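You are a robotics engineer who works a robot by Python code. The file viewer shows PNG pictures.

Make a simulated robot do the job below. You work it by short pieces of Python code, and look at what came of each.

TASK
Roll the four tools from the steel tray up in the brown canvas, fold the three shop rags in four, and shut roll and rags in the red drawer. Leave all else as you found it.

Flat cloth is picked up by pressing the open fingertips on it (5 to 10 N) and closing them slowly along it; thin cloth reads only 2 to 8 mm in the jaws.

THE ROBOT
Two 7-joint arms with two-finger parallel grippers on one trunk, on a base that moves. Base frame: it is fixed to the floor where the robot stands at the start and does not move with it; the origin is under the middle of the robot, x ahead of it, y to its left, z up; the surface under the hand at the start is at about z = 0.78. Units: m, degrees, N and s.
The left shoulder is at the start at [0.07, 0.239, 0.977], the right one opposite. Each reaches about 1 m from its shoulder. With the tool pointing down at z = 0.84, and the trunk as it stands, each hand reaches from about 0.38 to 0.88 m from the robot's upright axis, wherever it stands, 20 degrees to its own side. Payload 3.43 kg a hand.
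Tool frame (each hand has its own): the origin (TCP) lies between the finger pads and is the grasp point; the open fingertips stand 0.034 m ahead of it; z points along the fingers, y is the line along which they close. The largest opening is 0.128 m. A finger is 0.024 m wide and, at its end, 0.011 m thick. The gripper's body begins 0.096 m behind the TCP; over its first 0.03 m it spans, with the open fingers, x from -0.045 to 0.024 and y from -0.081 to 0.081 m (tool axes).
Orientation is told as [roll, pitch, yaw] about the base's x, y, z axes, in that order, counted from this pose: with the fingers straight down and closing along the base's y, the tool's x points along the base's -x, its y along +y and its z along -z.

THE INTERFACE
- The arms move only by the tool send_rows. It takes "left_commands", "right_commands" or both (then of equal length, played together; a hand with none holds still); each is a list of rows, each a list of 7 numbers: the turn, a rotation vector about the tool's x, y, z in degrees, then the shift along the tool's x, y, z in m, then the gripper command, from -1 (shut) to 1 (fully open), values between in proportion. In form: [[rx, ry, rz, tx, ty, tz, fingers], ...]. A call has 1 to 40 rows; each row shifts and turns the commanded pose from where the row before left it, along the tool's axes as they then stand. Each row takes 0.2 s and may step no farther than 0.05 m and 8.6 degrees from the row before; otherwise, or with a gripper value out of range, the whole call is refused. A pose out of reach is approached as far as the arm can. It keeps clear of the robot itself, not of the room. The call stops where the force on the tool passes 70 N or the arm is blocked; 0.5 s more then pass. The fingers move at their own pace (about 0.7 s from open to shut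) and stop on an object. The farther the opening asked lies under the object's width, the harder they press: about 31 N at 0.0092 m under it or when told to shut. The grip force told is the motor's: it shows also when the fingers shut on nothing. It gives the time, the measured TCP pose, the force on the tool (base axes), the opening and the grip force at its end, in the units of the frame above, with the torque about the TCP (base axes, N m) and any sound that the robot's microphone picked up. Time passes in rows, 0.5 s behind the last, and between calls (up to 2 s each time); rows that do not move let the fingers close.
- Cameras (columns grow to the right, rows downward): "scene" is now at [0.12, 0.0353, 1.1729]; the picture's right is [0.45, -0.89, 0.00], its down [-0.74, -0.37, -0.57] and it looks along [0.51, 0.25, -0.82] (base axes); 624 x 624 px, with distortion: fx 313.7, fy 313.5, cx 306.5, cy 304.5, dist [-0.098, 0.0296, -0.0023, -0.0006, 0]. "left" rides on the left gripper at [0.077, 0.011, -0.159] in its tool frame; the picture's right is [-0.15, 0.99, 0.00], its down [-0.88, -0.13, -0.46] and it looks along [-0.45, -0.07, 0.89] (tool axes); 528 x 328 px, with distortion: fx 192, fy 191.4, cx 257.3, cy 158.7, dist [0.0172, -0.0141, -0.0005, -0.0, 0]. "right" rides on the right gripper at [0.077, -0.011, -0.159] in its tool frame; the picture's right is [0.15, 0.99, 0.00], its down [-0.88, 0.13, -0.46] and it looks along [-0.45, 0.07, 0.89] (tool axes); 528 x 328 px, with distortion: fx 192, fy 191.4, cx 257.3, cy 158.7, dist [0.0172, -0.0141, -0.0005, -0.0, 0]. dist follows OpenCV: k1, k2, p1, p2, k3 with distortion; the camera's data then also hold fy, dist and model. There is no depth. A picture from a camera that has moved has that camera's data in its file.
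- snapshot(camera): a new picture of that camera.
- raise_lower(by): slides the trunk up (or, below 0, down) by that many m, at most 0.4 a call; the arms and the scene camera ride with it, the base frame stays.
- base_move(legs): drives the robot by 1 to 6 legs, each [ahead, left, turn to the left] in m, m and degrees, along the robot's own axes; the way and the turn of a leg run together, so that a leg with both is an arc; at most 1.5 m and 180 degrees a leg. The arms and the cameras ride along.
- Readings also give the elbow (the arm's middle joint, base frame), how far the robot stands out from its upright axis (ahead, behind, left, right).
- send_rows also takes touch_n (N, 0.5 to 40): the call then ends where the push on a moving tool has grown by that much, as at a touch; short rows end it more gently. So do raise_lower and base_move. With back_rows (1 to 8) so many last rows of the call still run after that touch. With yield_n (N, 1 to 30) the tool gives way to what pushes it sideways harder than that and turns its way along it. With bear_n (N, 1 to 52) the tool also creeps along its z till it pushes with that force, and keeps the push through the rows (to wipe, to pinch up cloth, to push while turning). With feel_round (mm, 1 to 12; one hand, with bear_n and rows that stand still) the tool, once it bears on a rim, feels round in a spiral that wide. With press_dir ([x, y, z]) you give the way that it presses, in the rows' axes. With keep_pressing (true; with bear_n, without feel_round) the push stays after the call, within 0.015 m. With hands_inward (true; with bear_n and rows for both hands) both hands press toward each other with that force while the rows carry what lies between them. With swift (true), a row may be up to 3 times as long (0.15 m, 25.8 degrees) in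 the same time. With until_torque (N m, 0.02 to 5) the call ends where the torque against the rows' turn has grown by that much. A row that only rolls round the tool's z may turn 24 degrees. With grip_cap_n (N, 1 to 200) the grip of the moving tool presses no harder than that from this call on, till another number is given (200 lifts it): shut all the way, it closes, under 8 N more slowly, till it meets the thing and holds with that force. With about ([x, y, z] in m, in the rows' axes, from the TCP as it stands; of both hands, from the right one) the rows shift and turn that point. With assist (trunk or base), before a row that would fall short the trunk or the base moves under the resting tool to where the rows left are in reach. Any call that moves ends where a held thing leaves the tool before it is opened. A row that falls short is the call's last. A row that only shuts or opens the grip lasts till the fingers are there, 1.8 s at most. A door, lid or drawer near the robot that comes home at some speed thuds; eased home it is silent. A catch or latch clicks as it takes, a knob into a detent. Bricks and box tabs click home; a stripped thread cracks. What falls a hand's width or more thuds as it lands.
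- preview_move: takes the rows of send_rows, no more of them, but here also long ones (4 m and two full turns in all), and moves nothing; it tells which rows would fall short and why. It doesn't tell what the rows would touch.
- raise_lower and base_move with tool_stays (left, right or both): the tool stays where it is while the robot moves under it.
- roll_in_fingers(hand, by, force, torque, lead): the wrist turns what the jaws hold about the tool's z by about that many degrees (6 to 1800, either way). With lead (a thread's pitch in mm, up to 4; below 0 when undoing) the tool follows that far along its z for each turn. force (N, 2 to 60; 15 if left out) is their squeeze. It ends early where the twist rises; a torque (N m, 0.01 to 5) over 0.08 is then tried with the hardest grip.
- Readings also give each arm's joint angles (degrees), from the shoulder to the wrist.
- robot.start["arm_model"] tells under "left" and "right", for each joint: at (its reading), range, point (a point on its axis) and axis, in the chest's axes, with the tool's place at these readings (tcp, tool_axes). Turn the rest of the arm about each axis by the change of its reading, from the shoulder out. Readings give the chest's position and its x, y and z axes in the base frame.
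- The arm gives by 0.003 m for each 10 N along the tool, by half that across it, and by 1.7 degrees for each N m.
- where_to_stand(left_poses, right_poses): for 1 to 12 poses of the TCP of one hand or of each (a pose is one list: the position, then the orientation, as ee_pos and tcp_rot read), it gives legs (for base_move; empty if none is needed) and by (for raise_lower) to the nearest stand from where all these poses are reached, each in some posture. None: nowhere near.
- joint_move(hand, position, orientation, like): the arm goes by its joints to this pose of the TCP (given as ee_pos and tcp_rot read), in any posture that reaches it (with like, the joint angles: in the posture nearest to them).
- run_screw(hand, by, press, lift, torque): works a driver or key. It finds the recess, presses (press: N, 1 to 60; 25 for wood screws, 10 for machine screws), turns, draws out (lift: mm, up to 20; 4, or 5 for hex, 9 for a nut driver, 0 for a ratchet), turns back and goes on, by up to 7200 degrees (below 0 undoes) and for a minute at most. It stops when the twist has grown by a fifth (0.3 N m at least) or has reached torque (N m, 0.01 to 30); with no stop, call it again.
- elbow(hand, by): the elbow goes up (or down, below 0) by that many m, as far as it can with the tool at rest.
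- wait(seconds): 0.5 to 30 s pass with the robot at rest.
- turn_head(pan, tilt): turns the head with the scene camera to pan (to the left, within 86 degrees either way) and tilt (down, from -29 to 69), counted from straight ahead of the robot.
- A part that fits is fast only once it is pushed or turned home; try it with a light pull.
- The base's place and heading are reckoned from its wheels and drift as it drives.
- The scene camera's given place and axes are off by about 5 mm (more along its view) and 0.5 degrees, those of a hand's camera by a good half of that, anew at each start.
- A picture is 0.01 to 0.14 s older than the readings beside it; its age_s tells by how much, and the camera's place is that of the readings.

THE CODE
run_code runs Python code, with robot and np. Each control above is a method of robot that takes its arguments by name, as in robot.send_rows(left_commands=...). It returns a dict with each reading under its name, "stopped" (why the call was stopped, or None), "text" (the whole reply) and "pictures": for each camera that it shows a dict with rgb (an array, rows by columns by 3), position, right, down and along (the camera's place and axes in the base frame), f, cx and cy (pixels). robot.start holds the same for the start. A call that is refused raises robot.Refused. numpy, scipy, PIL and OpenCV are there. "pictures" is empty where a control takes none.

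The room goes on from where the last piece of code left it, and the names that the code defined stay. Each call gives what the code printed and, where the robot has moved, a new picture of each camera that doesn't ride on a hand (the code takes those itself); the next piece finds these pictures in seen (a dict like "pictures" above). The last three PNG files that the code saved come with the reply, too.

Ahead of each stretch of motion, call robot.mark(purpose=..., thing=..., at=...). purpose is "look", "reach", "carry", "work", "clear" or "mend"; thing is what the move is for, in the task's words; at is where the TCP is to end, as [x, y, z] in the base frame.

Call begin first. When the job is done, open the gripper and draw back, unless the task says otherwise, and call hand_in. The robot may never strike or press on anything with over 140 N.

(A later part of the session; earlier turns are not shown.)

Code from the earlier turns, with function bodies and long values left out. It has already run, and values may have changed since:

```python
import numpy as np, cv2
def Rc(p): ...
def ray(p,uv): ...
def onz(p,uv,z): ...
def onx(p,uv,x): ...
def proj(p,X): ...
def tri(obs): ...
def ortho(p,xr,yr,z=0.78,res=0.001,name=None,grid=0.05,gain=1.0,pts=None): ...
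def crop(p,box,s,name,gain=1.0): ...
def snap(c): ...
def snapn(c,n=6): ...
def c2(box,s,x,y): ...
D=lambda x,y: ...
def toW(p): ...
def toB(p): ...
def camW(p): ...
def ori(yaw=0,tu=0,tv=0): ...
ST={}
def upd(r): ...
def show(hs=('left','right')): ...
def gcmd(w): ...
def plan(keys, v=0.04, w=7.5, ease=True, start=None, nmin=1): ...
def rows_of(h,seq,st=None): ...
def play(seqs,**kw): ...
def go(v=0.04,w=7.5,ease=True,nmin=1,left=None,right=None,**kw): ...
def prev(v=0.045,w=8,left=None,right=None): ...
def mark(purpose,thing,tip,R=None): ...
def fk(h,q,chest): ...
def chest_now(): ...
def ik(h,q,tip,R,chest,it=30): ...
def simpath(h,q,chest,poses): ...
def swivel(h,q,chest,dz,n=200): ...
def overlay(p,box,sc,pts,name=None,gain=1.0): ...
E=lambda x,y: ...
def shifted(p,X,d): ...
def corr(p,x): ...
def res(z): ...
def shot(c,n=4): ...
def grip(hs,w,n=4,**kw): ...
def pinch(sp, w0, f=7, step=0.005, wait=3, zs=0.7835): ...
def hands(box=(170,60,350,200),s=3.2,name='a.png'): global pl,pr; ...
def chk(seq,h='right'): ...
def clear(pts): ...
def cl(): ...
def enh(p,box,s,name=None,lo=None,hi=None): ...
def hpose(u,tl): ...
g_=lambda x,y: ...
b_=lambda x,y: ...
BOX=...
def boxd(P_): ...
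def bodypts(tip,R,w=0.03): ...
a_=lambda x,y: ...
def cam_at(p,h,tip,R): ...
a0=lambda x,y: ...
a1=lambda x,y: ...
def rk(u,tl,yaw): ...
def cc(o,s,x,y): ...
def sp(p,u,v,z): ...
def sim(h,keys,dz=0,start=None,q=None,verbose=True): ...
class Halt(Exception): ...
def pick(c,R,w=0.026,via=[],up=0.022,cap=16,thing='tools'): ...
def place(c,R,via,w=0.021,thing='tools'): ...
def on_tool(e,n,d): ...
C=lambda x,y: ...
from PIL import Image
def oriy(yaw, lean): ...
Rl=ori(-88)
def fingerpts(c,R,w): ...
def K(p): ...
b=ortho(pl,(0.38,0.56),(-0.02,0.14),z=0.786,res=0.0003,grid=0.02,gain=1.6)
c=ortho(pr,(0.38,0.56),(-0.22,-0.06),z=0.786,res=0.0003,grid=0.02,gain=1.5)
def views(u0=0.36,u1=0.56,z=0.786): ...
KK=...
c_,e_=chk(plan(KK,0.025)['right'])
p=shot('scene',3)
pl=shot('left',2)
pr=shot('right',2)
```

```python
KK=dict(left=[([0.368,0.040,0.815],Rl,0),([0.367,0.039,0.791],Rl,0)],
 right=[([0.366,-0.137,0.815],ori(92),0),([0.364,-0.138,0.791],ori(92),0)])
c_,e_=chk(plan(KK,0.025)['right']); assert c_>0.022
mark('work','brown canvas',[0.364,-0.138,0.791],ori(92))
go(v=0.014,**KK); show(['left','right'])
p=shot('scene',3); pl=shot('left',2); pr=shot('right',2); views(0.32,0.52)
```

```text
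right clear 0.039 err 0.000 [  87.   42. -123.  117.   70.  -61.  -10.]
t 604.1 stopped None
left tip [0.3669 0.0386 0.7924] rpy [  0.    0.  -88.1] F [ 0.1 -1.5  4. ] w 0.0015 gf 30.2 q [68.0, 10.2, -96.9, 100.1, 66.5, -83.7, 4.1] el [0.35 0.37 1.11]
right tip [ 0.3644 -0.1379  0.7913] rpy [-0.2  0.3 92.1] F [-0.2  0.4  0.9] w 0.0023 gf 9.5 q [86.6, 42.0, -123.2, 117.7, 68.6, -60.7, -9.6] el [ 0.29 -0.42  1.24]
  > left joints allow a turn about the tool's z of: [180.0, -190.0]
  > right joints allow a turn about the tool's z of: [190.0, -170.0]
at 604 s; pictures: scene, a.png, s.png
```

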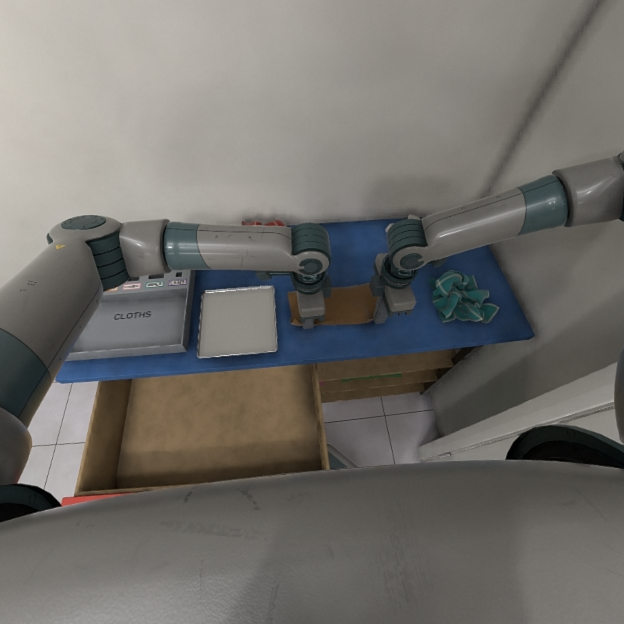

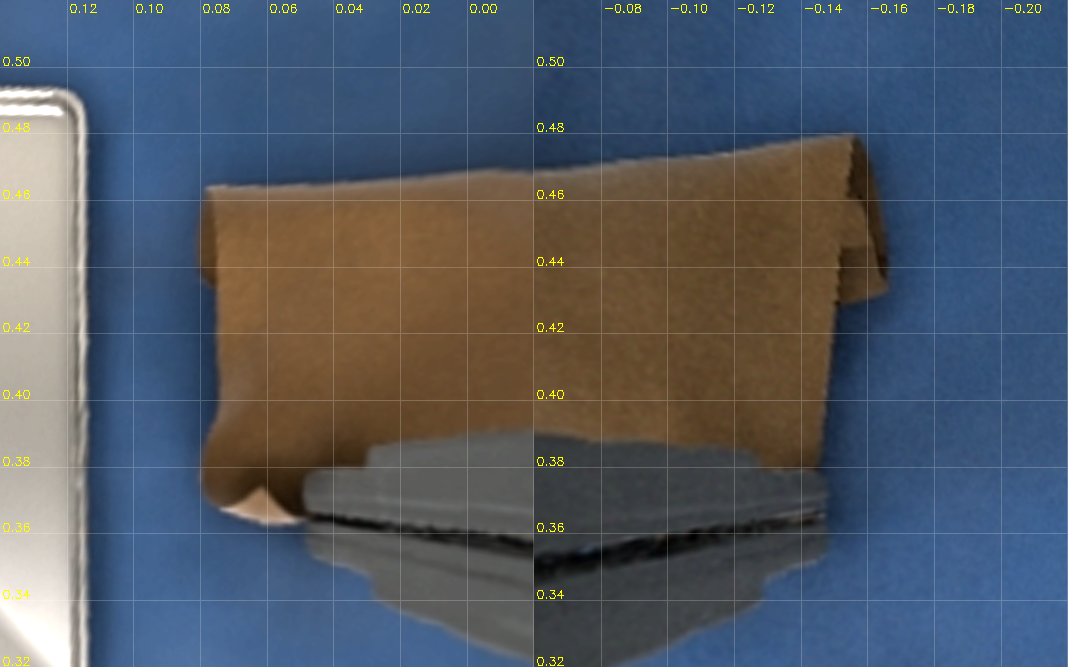

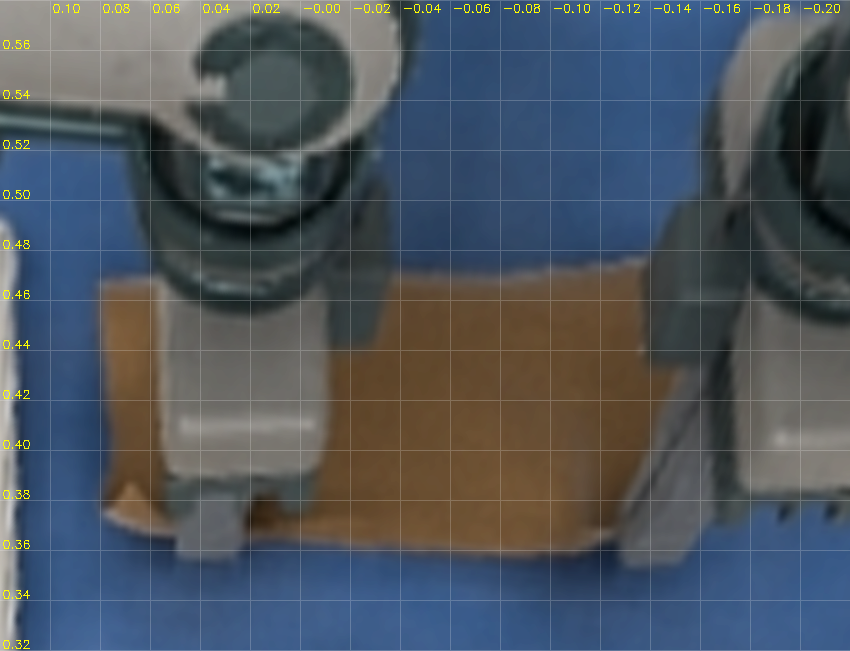

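```python
mark('clear','brown canvas',[0.36,-0.14,0.85],ori(92))
go(v=0.012,nmin=2,left=[([0.360,0.039,0.794],None,0.022)],right=[([0.357,-0.138,0.793],None,0.022)])
KK=dict(left=[([0.350,0.040,0.812],Rl,0.026),([0.36,0.048,0.845],Rl,0.04),([0.40,0.060,0.86],Rl,0.07)],
 right=[([0.349,-0.140,0.812],ori(92),0.026),([0.36,-0.143,0.845],ori(92),0.04),([0.405,-0.147,0.86],ori(92),0.07)])
c_,e_=chk(plan(KK,0.025)['right']); assert c_>0.022
go(v=0.022,**KK); show(['left','right'])
p=shot('scene',3); pl=shot('left',2); pr=shot('right',2); views(0.32,0.52)
```

```text
right clear 0.027 err 0.000 [  94.   43. -120.  115.   80.  -64.  -19.]
t 606.9 stopped None
left tip [0.3996 0.0602 0.861 ] rpy [  0.2   0.  -88.1] F [-0.2 -0.5  0.1] w 0.0695 gf 0.0 q [73.6, 13.3, -92.1, 102.1, 72.7, -87.7, 1.0] el [0.36 0.4  1.16]
right tip [ 0.4054 -0.1471  0.8604] rpy [ 0.2 -0.1 91.9] F [-0.4  0.   0.3] w 0.0703 gf 0.1 q [94.2, 43.8, -120.3, 115.4, 80.4, -64.0, -18.5] el [ 0.28 -0.42  1.28]
  > left joints allow a turn about the tool's z of: [170.0, -180.0]
  > right joints allow a turn about the tool's z of: [190.0, -150.0]
at 607 s; pictures: scene, a.png, s.png
```

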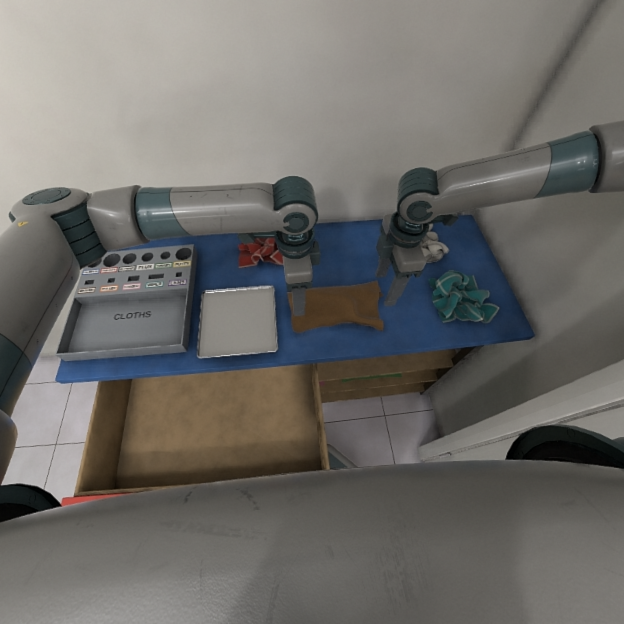

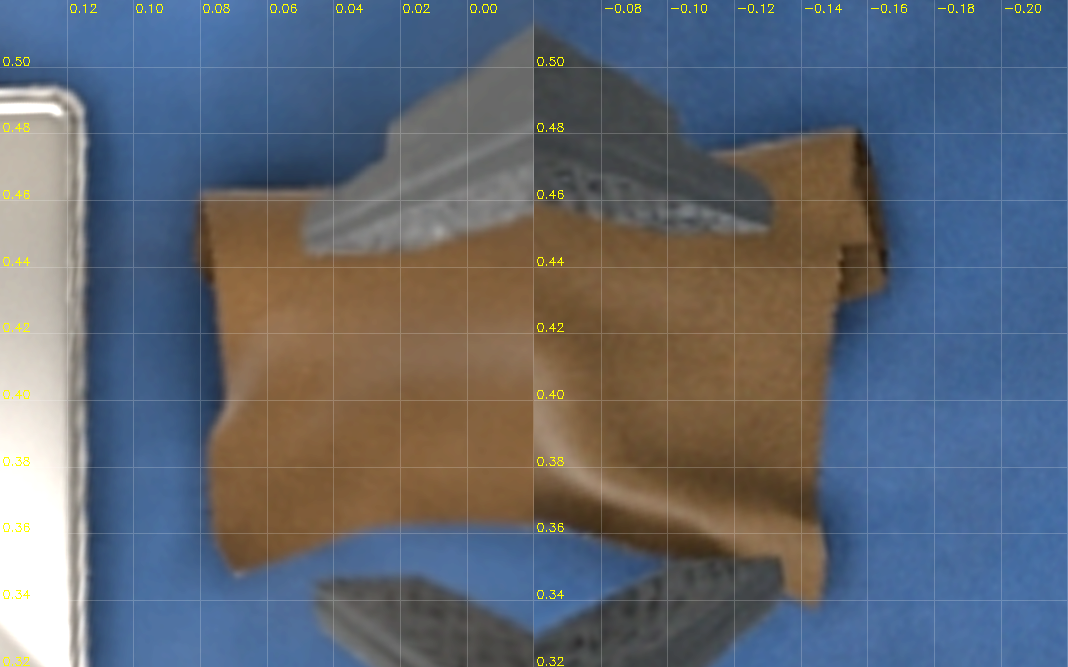

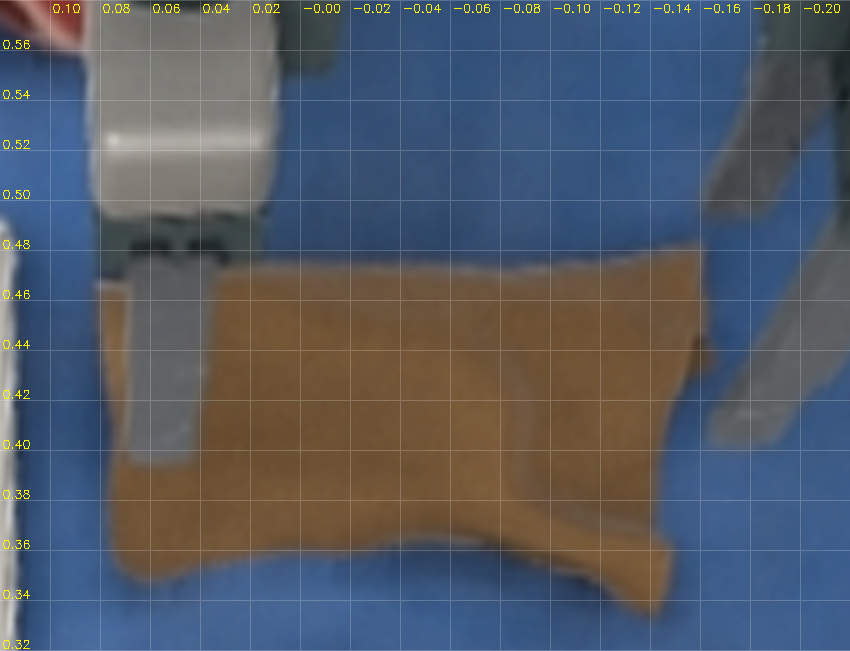

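```python
print(BOX)
RL=ori(-90); RR=ori(90)
dz=0.135
for h,R_,off in(('left',RL,0.2),('right',RR,0)):
    st=(np.array([0.44,-0.14+off,0.79+dz]),R_,0)
    keys=[([0.38,0.0+off,0.90],R_,0),([0.27,0.085+off,0.875],R_,0),([0.19,0.09+off,0.83],R_,0),([0.185,0.09+off,0.70],R_,0),([0.185,0.09+off,0.66],R_,0),([0.135,0.09+off,0.605],R_,0)]
    sim(h,keys,dz=dz,start=st)
```

```text
[((0.278, -0.53, 0.752), (0.72, 0.64, 0.78)), ((0.012, 0.005, 0.6), (0.046, 0.565, 0.757)), ((0.03, 0.02, 0.6), (0.45, 0.036, 0.745)), ((0.03, 0.544, 0.6), (0.45, 0.56, 0.745)), ((0.322, 0.328, 0.78), (0.66, 0.63, 0.822))]
left [0.38 0.2  0.9 ] clear 0.230 err 0.000 [ 66.  31. -98. 108.  64. -78.  -9.] [0.3  0.52 1.25]
left [0.27  0.285 0.875] clear 0.302 err 0.000 [  60.   45. -103.  125.   52.  -76.   -2.] [0.23 0.61 1.25]
left [0.19 0.29 0.83] clear 0.410 err 0.000 [  51.   46. -108.  130.   38.  -76.    5.] [0.2  0.61 1.21]
left [0.185 0.29  0.7  ] clear 0.468 err 0.000 [  42.   40. -110.  109.   31.  -63.    2.] [0.18 0.58 1.15]
left [0.185 0.29  0.66 ] clear 0.475 err 0.000 [  40.   37. -111.  102.   30.  -58.    1.] [0.17 0.56 1.13]
left [0.135 0.29  0.605] clear 0.492 err 0.000 [  32.   35. -111.   95.   23.  -54.    4.] [0.14 0.55 1.1 ]
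right [0.38 0.   0.9 ] clear 0.078 err 0.000 [  82.   23. -119.  107.   71.  -62.    1.] [ 0.36 -0.29  1.34]
right [0.27  0.085 0.875] clear 0.147 err 0.000 [  75.   12. -119.  114.   61.  -69.   23.] [ 0.36 -0.21  1.28]
right [0.19 0.09 0.83] clear 0.188 err 0.000 [  66.    9. -123.  117.   50.  -73.   33.] [ 0.34 -0.19  1.22]
right [0.185 0.09  0.7  ] clear 0.188 err 0.000 [  51.    9. -123.   98.   41.  -66.   23.] [ 0.28 -0.19  1.13]
right [0.185 0.09  0.66 ] clear 0.190 err 0.000 [  48.    8. -123.   91.   40.  -62.   20.] [ 0.26 -0.19  1.11]
right [0.135 0.09  0.605] clear 0.192 err 0.000 [  39.    7. -123.   84.   34.  -60.   20.] [ 0.21 -0.18  1.07]
at 607 s; pictures: none, as the robot has not moved
```

```python
RL=ori(-87); RR=ori(93)
cL=(0.440,0.062); cR=(0.453,-0.142)
mark('reach','roll',[*cR,0.785],RR)
go(v=0.02,left=[([*cL,0.835],RL,0.064),([*cL,0.80],RL,0.064)],right=[([*cR,0.835],RR,0.066),([*cR,0.80],RR,0.066)]); show(['left','right'])
p=shot('scene',3); hands((150,50,380,210),4)
crop(p,(270,255,400,345),9,'s.png',1.5)
```

```text
t 608.8 stopped None
left tip [0.4401 0.0618 0.7999] rpy [  0.    0.2 -86.9] F [ 0.2 -0.7  0.3] w 0.0654 gf 0.0 q [70.3, 11.5, -94.6, 90.3, 70.2, -82.0, -6.2] el [0.35 0.38 1.13]
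right tip [ 0.4523 -0.142   0.7997] rpy [-0.1 -0.2 92.8] F [-0.5  0.5  0.9] w 0.0673 gf 0.1 q [88.1, 38.6, -120.7, 102.6, 80.3, -59.1, -25.3] el [ 0.31 -0.39  1.25]
  > left joints allow a turn about the tool's z of: [170.0, -200.0]
  > right joints allow a turn about the tool's z of: [200.0, -140.0]
at 609 s; pictures: scene, a.png, s.png
```

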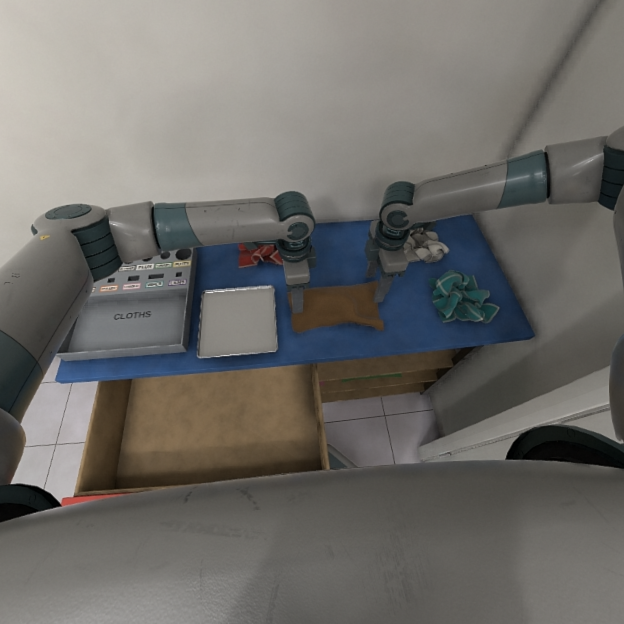

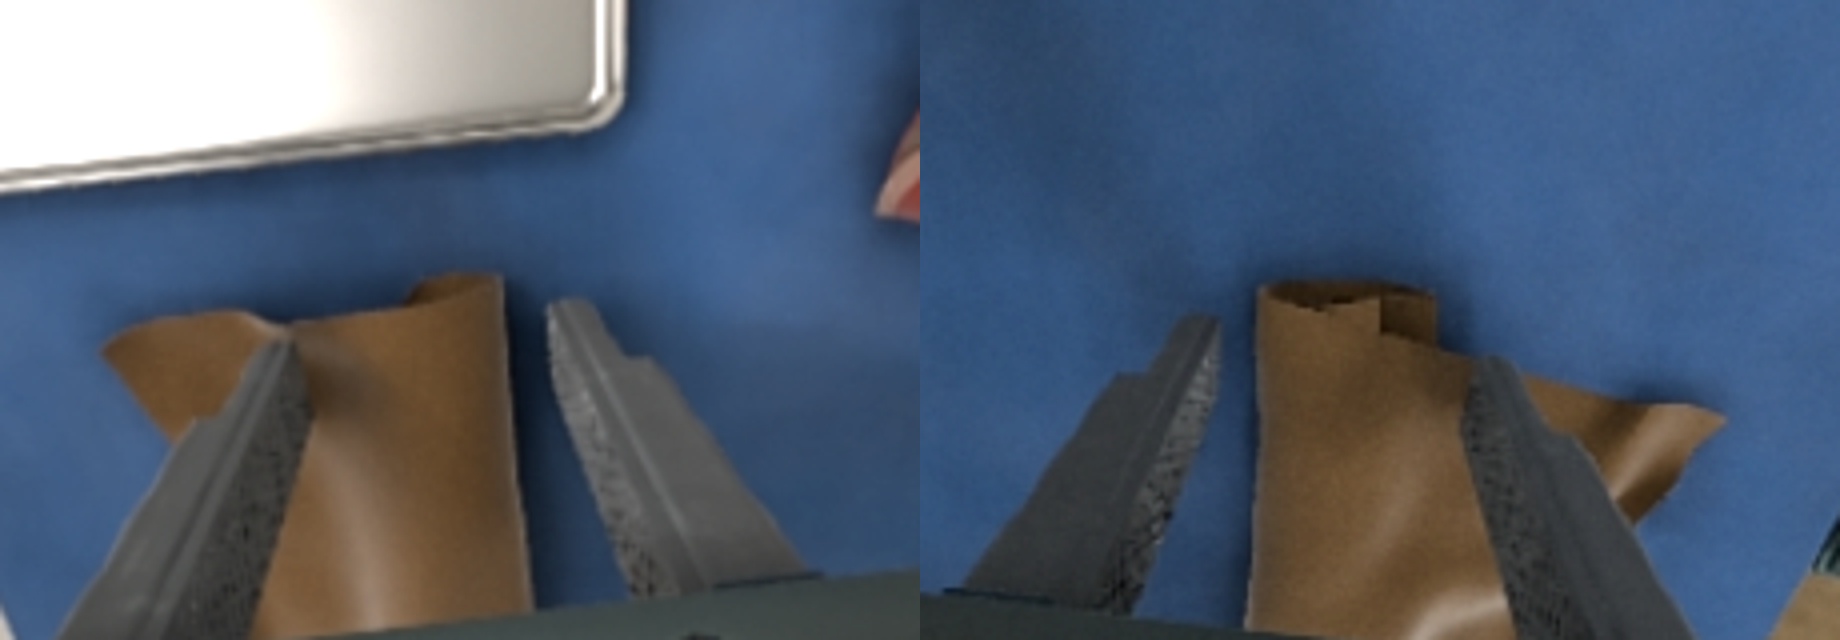

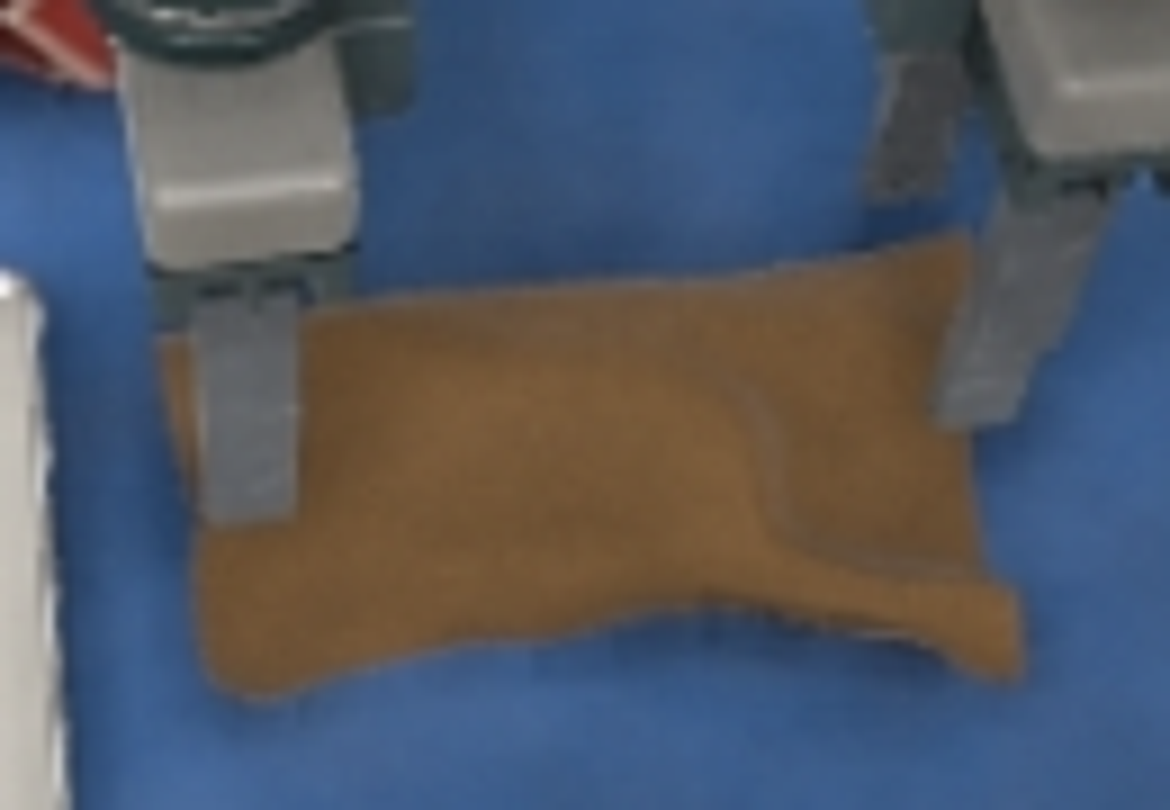

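```python
cR=(0.453,-0.140)
r=go(v=0.008,left=[([*cL,0.785],RL,0.064)],right=[([*cR,0.785],RR,0.066)],touch_n=5); show(['left','right'])
if max(ST['left']['tip'][2],ST['right']['tip'][2])<0.790:
    ws=[0.064]*2+list(np.linspace(0.064,0,11)[1:])+[0,0,0]
    seq={h:[(np.array([*c,ST[h]['tip'][2]]),R_,w_) for w_ in ws] for h,c,R_ in(('left',cL,RL),('right',cR,RR))}
    play(seq,bear_n=5); show(['left','right'])
p=shot('scene',3); hands((150,50,380,210),4)
crop(p,(270,255,400,345),9,'s.png',1.5)
```

```text
t 610.1 stopped None
left tip [0.4401 0.0618 0.7849] rpy [ -0.3  -0.2 -87.3] F [-0.1 -0.8  0.4] w 0.0654 gf 0.1 q [69.1, 11.5, -95.0, 89.0, 69.5, -80.7, -7.5] el [0.35 0.38 1.12]
right tip [ 0.4535 -0.1402  0.7849] rpy [ 0.1  0.3 93.3] F [-0.1 -0.   1. ] w 0.0673 gf 0.0 q [87.2, 37.2, -121.8, 101.0, 79.8, -58.0, -25.5] el [ 0.31 -0.39  1.24]
  > left joints allow a turn about the tool's z of: [170.0, -210.0]
  > right joints allow a turn about the tool's z of: [200.0, -140.0]
t 619.7 stopped None
left tip [0.4412 0.0627 0.7822] rpy [  0.3   0.1 -86.5] F [1.8 0.5 4.2] w 0.0084 gf 4.9 q [68.8, 11.4, -95.0, 88.8, 68.6, -80.7, -6.7] el [0.35 0.38 1.12]
right tip [ 0.4519 -0.1396  0.7813] rpy [ 0.2 -0.1 92.9] F [-2.4  0.4  5.3] w 0.0125 gf 30.5 q [86.4, 37.4, -121.2, 100.7, 79.8, -57.8, -25.6] el [ 0.31 -0.39  1.24]
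  > left joints allow a turn about the tool's z of: [170.0, -210.0]
  > right joints allow a turn about the tool's z of: [200.0, -140.0]
at 620 s; pictures: scene, a.png, s.png
```

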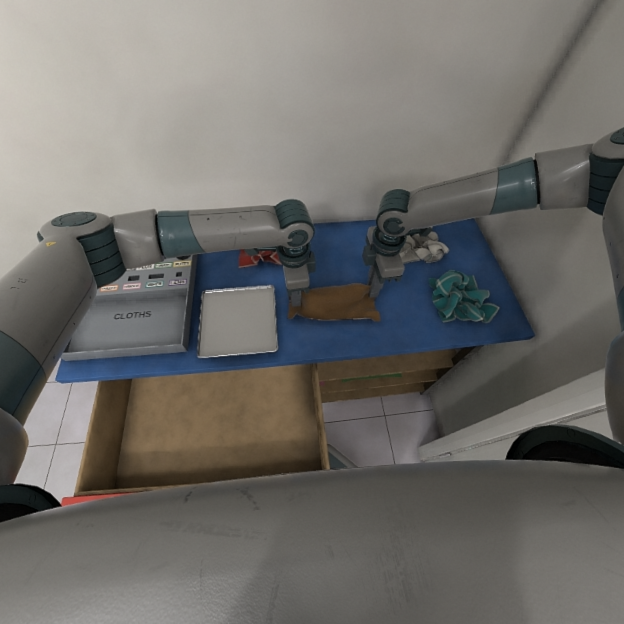

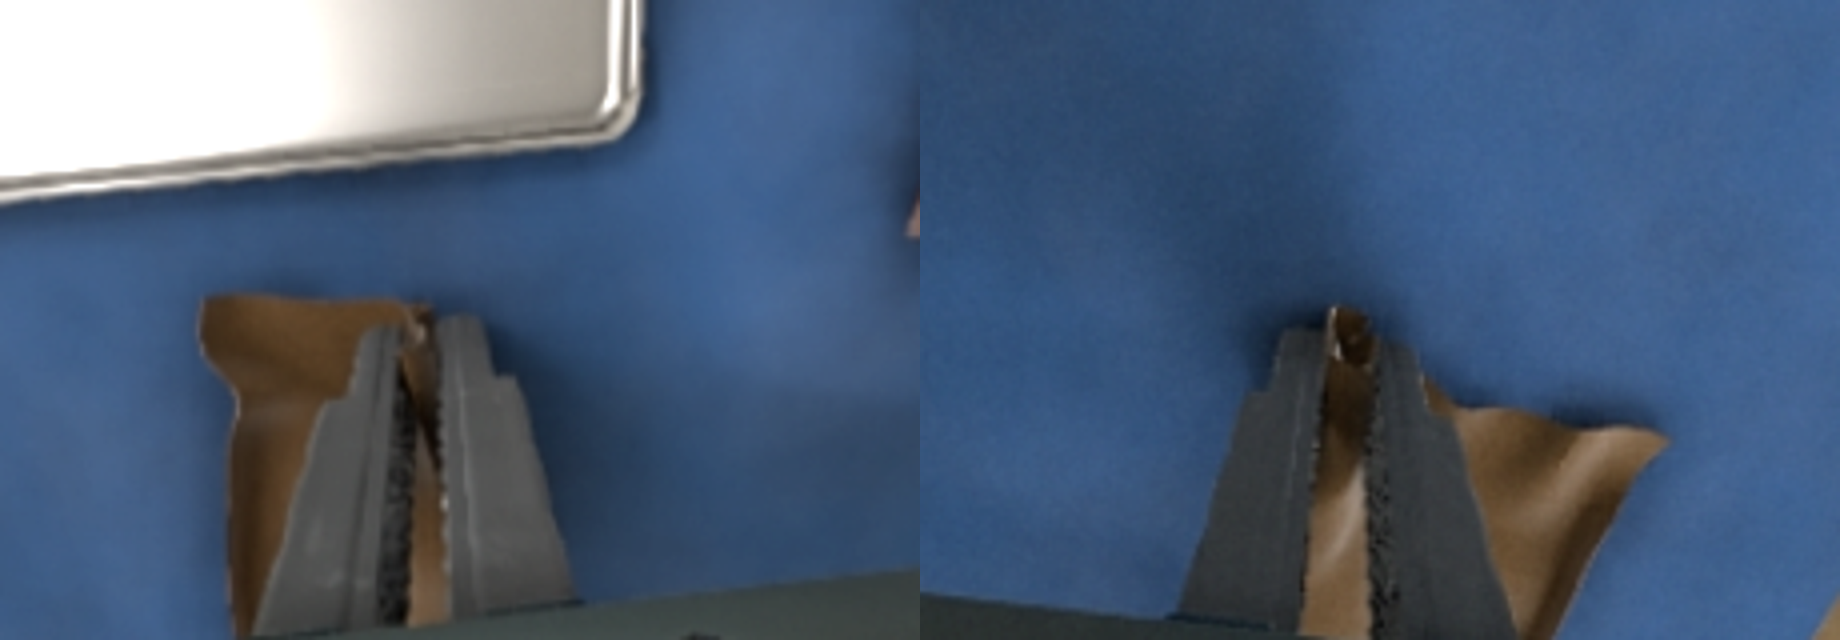

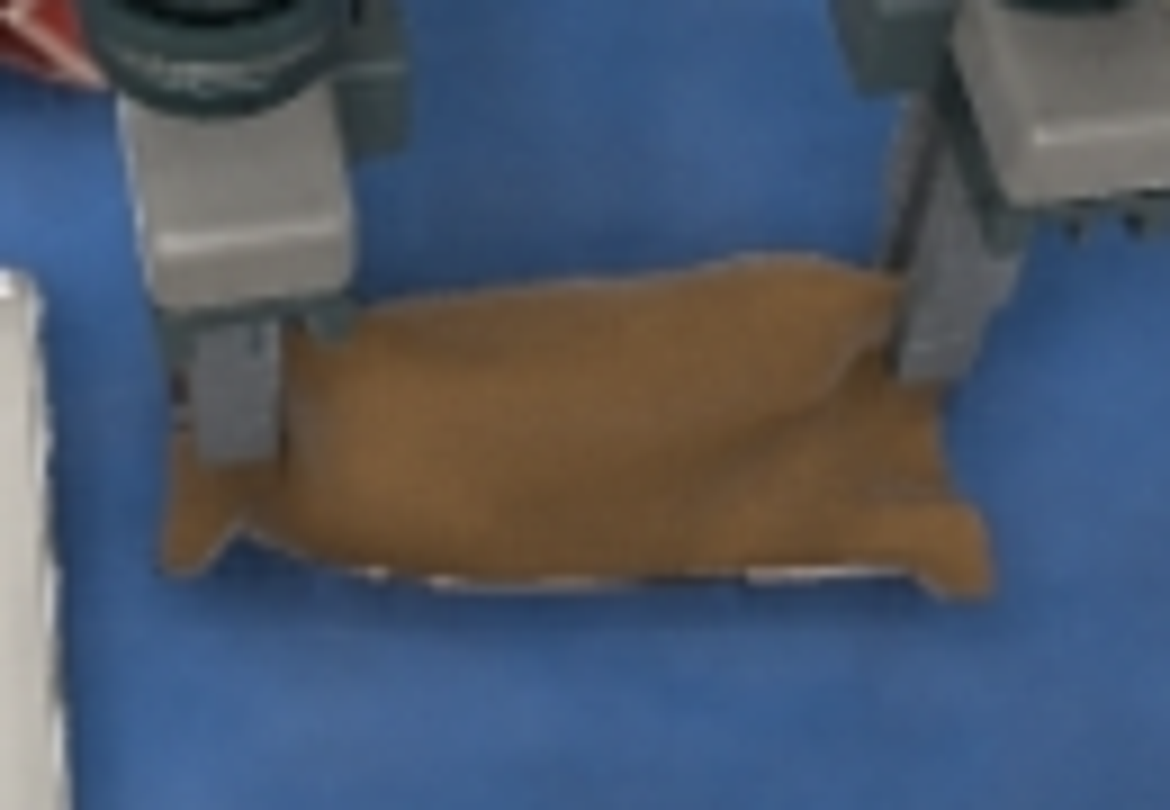

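```python
mark('carry','roll',[0.453,-0.139,0.805],RR)
go(v=0.005,left=[([0.440,0.0615,0.787],RL,0),([0.440,0.060,0.806],RL,0)],right=[([0.453,-0.1395,0.787],RR,0),([0.453,-0.138,0.806],RR,0)]); show(['left','right'])
p=shot('scene',3); hands((150,50,380,210),4)
crop(p,(270,255,400,345),9,'s.png',1.5)
```

```text
t 621.6 stopped None
left tip [0.4385 0.0599 0.8034] rpy [ -0.1   0.1 -87.2] F [-0.3 -0.3 -0.9] w 0.0038 gf 25.6 q [70.2, 11.5, -94.0, 90.8, 70.1, -82.7, -6.2] el [0.35 0.38 1.13]
right tip [ 0.4537 -0.1385  0.8038] rpy [-0.2 -0.1 92.9] F [-0.2 -0.   0.7] w 0.0106 gf 26.2 q [88.4, 38.3, -120.4, 102.8, 80.4, -59.6, -24.9] el [ 0.31 -0.39  1.25]
  > left joints allow a turn about the tool's z of: [170.0, -200.0]
  > right joints allow a turn about the tool's z of: [200.0, -140.0]
at 622 s; pictures: scene, a.png, s.png
```

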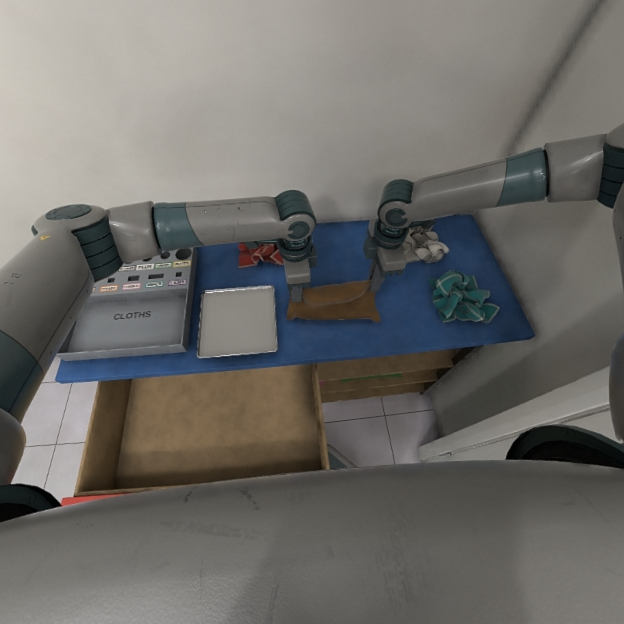

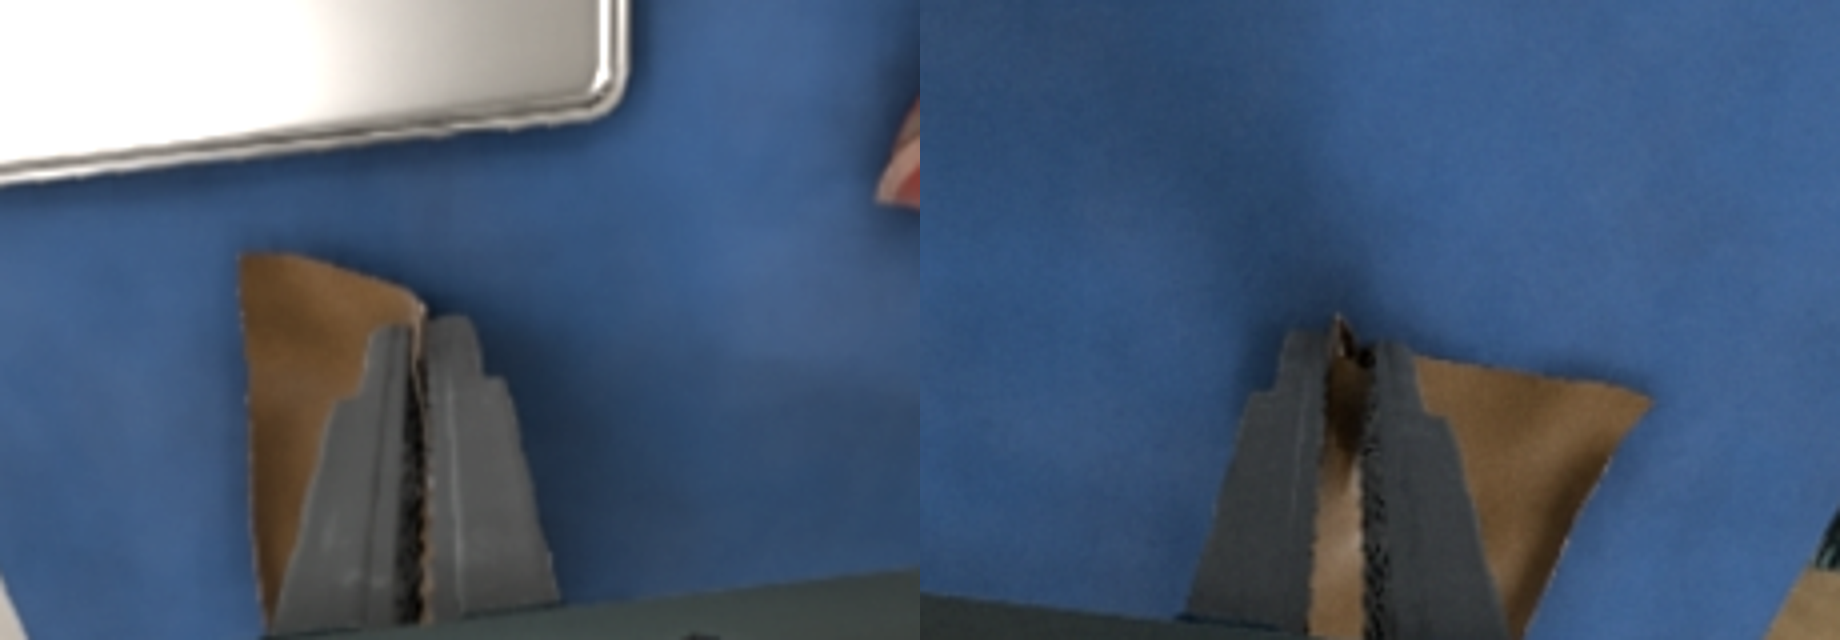

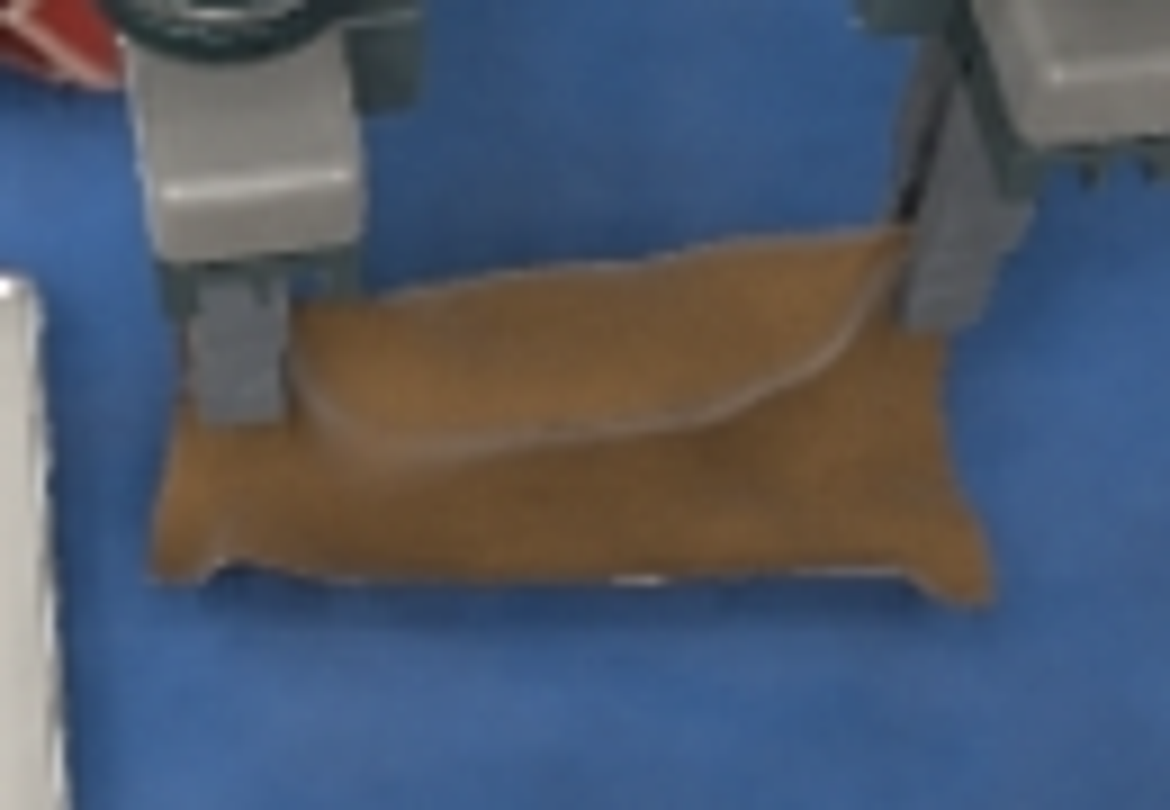

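```python
go(v=0.008,left=[([0.439,0.060,0.829],RL,0)],right=[([0.453,-0.139,0.829],RR,0)]); show(['left','right'])
p=shot('scene',3); hands((150,50,380,210),4)
crop(p,(270,255,400,345),9,'s.png',1.5)
```

```text
t 623.1 stopped None
left tip [0.4395 0.0602 0.8292] rpy [  0.    0.1 -87.2] F [ 0.  -0.1 -0.8] w 0.0038 gf 25.7 q [72.0, 11.9, -92.7, 92.6, 71.8, -84.7, -5.5] el [0.35 0.39 1.14]
right tip [ 0.4533 -0.1386  0.829 ] rpy [-0.2 -0.1 92.8] F [-0.2  0.6  0.1] w 0.0106 gf 25.9 q [90.6, 39.3, -119.4, 104.8, 81.9, -61.7, -25.0] el [ 0.31 -0.4   1.26]
  > left joints allow a turn about the tool's z of: [170.0, -200.0]
  > right joints allow a turn about the tool's z of: [200.0, -140.0]
at 623 s; pictures: scene, a.png, s.png
```

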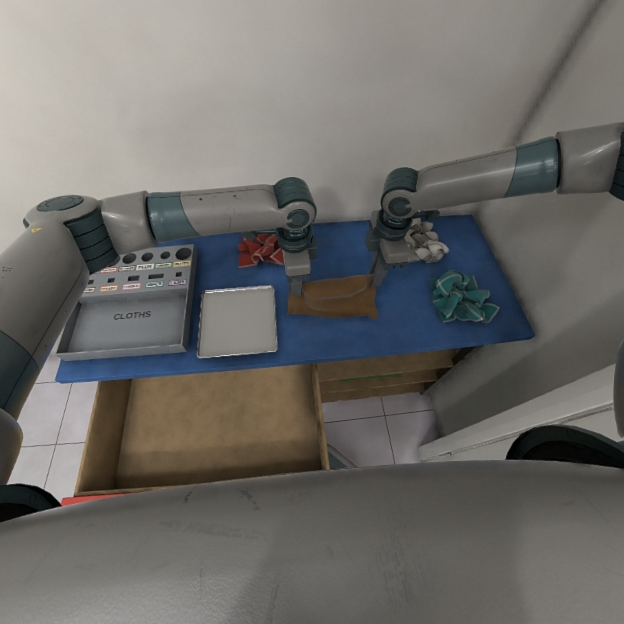

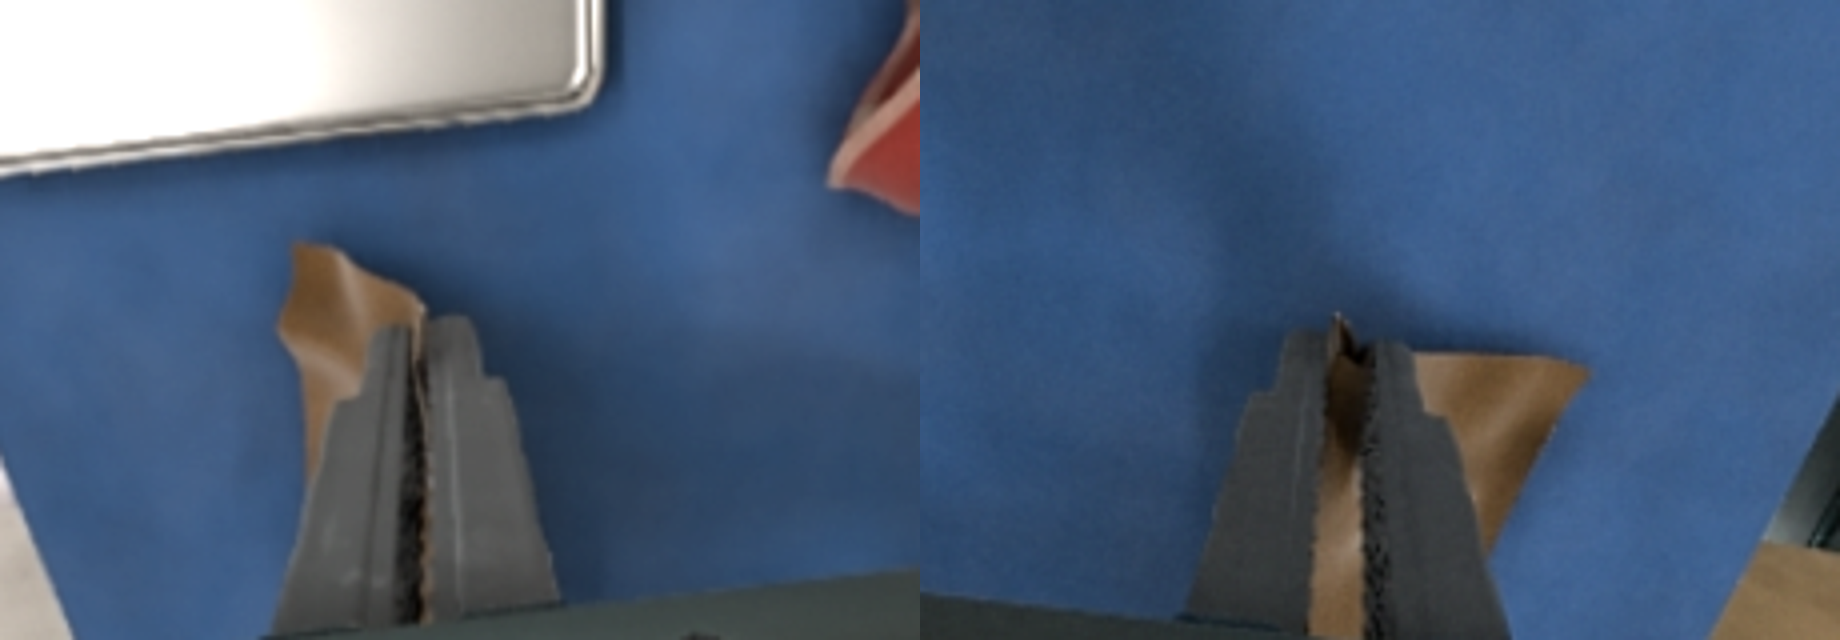

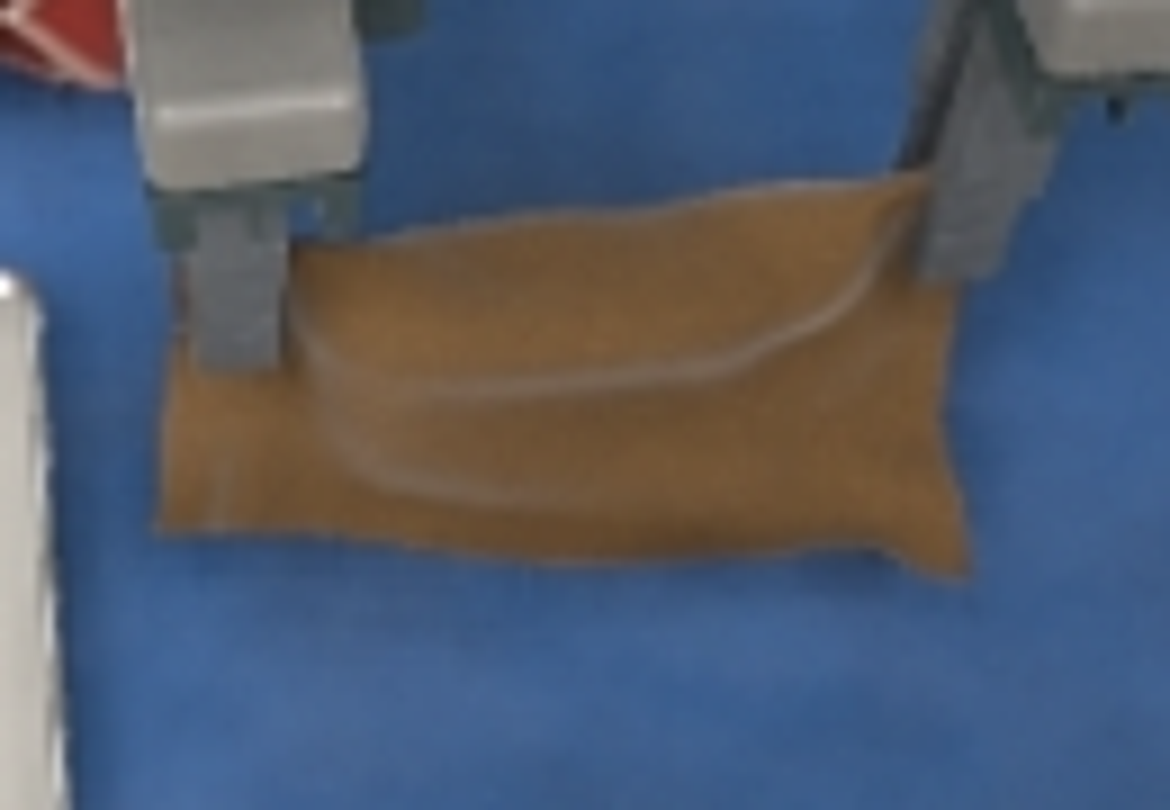

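```python
mark('carry','roll',[0.453,-0.139,0.894],RR)
r=robot.raise_lower(by=0.065); upd(r); show(['left','right']); cl()
def pair(c,yaw=0,sep=0.199):
    d=np.array([-np.sin(np.radians(yaw)),np.cos(np.radians(yaw)),0])*sep/2
    return (np.array(c)+d,ori(-90+yaw),0),(np.array(c)-d,ori(90+yaw),0)
way=[([0.38,0.06,0.89],2.5),([0.27,0.165,0.875],0.5),([0.222,0.185,0.83],0),([0.205,0.19,0.75],0),([0.192,0.19,0.68],0)]
KK=dict(left=[pair(c,y)[0] for c,y in way],right=[pair(c,y)[1] for c,y in way])
s=plan(KK,0.03)
for h in s:
    chk(s[h],h); print(np.min([boxd(bodypts(a,b,0.01)) for a,b,_ in s[h]],axis=0))
prev(**KK)
p=shot('scene',3); uv=proj(p,[[0.44,-0.04,0.88]])[0]; crop(p,(int(uv[0])-65,int(uv[1])-45,int(uv[0])+65,int(uv[1])+45),9,'s.png',1.5)
```

```text
t 624.5 stopped None
left tip [0.4395 0.0595 0.8933] rpy [ -0.1   0.1 -87.2] F [-0.2 -0.2 -0.6] w 0.0038 gf 26.1 q [72.0, 11.8, -93.0, 92.4, 71.8, -84.3, -5.5] el [0.35 0.39 1.21]
right tip [ 0.4532 -0.1386  0.8938] rpy [-0.2 -0.1 92.9] F [-0.  -0.6  0.7] w 0.0106 gf 25.8 q [90.9, 39.0, -120.3, 104.8, 82.1, -61.0, -24.8] el [ 0.31 -0.4   1.33]
clear now 0.060 stands out [0.64, 0.3, 0.36, 0.57] chest [-0.1112  0.0866  1.3432]
left clear 0.227 err 0.000 [  46.   42. -110.  117.   34.  -68.    3.]
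[0.03  0.084 0.185 0.182 0.049]
right clear 0.069 err 0.000 [  57.    9. -123.  106.   45.  -69.   26.]
[0.03  0.084 0.042 0.414 0.198]
12 rows: every row is in reach
at 625 s; pictures: scene, s.png
```

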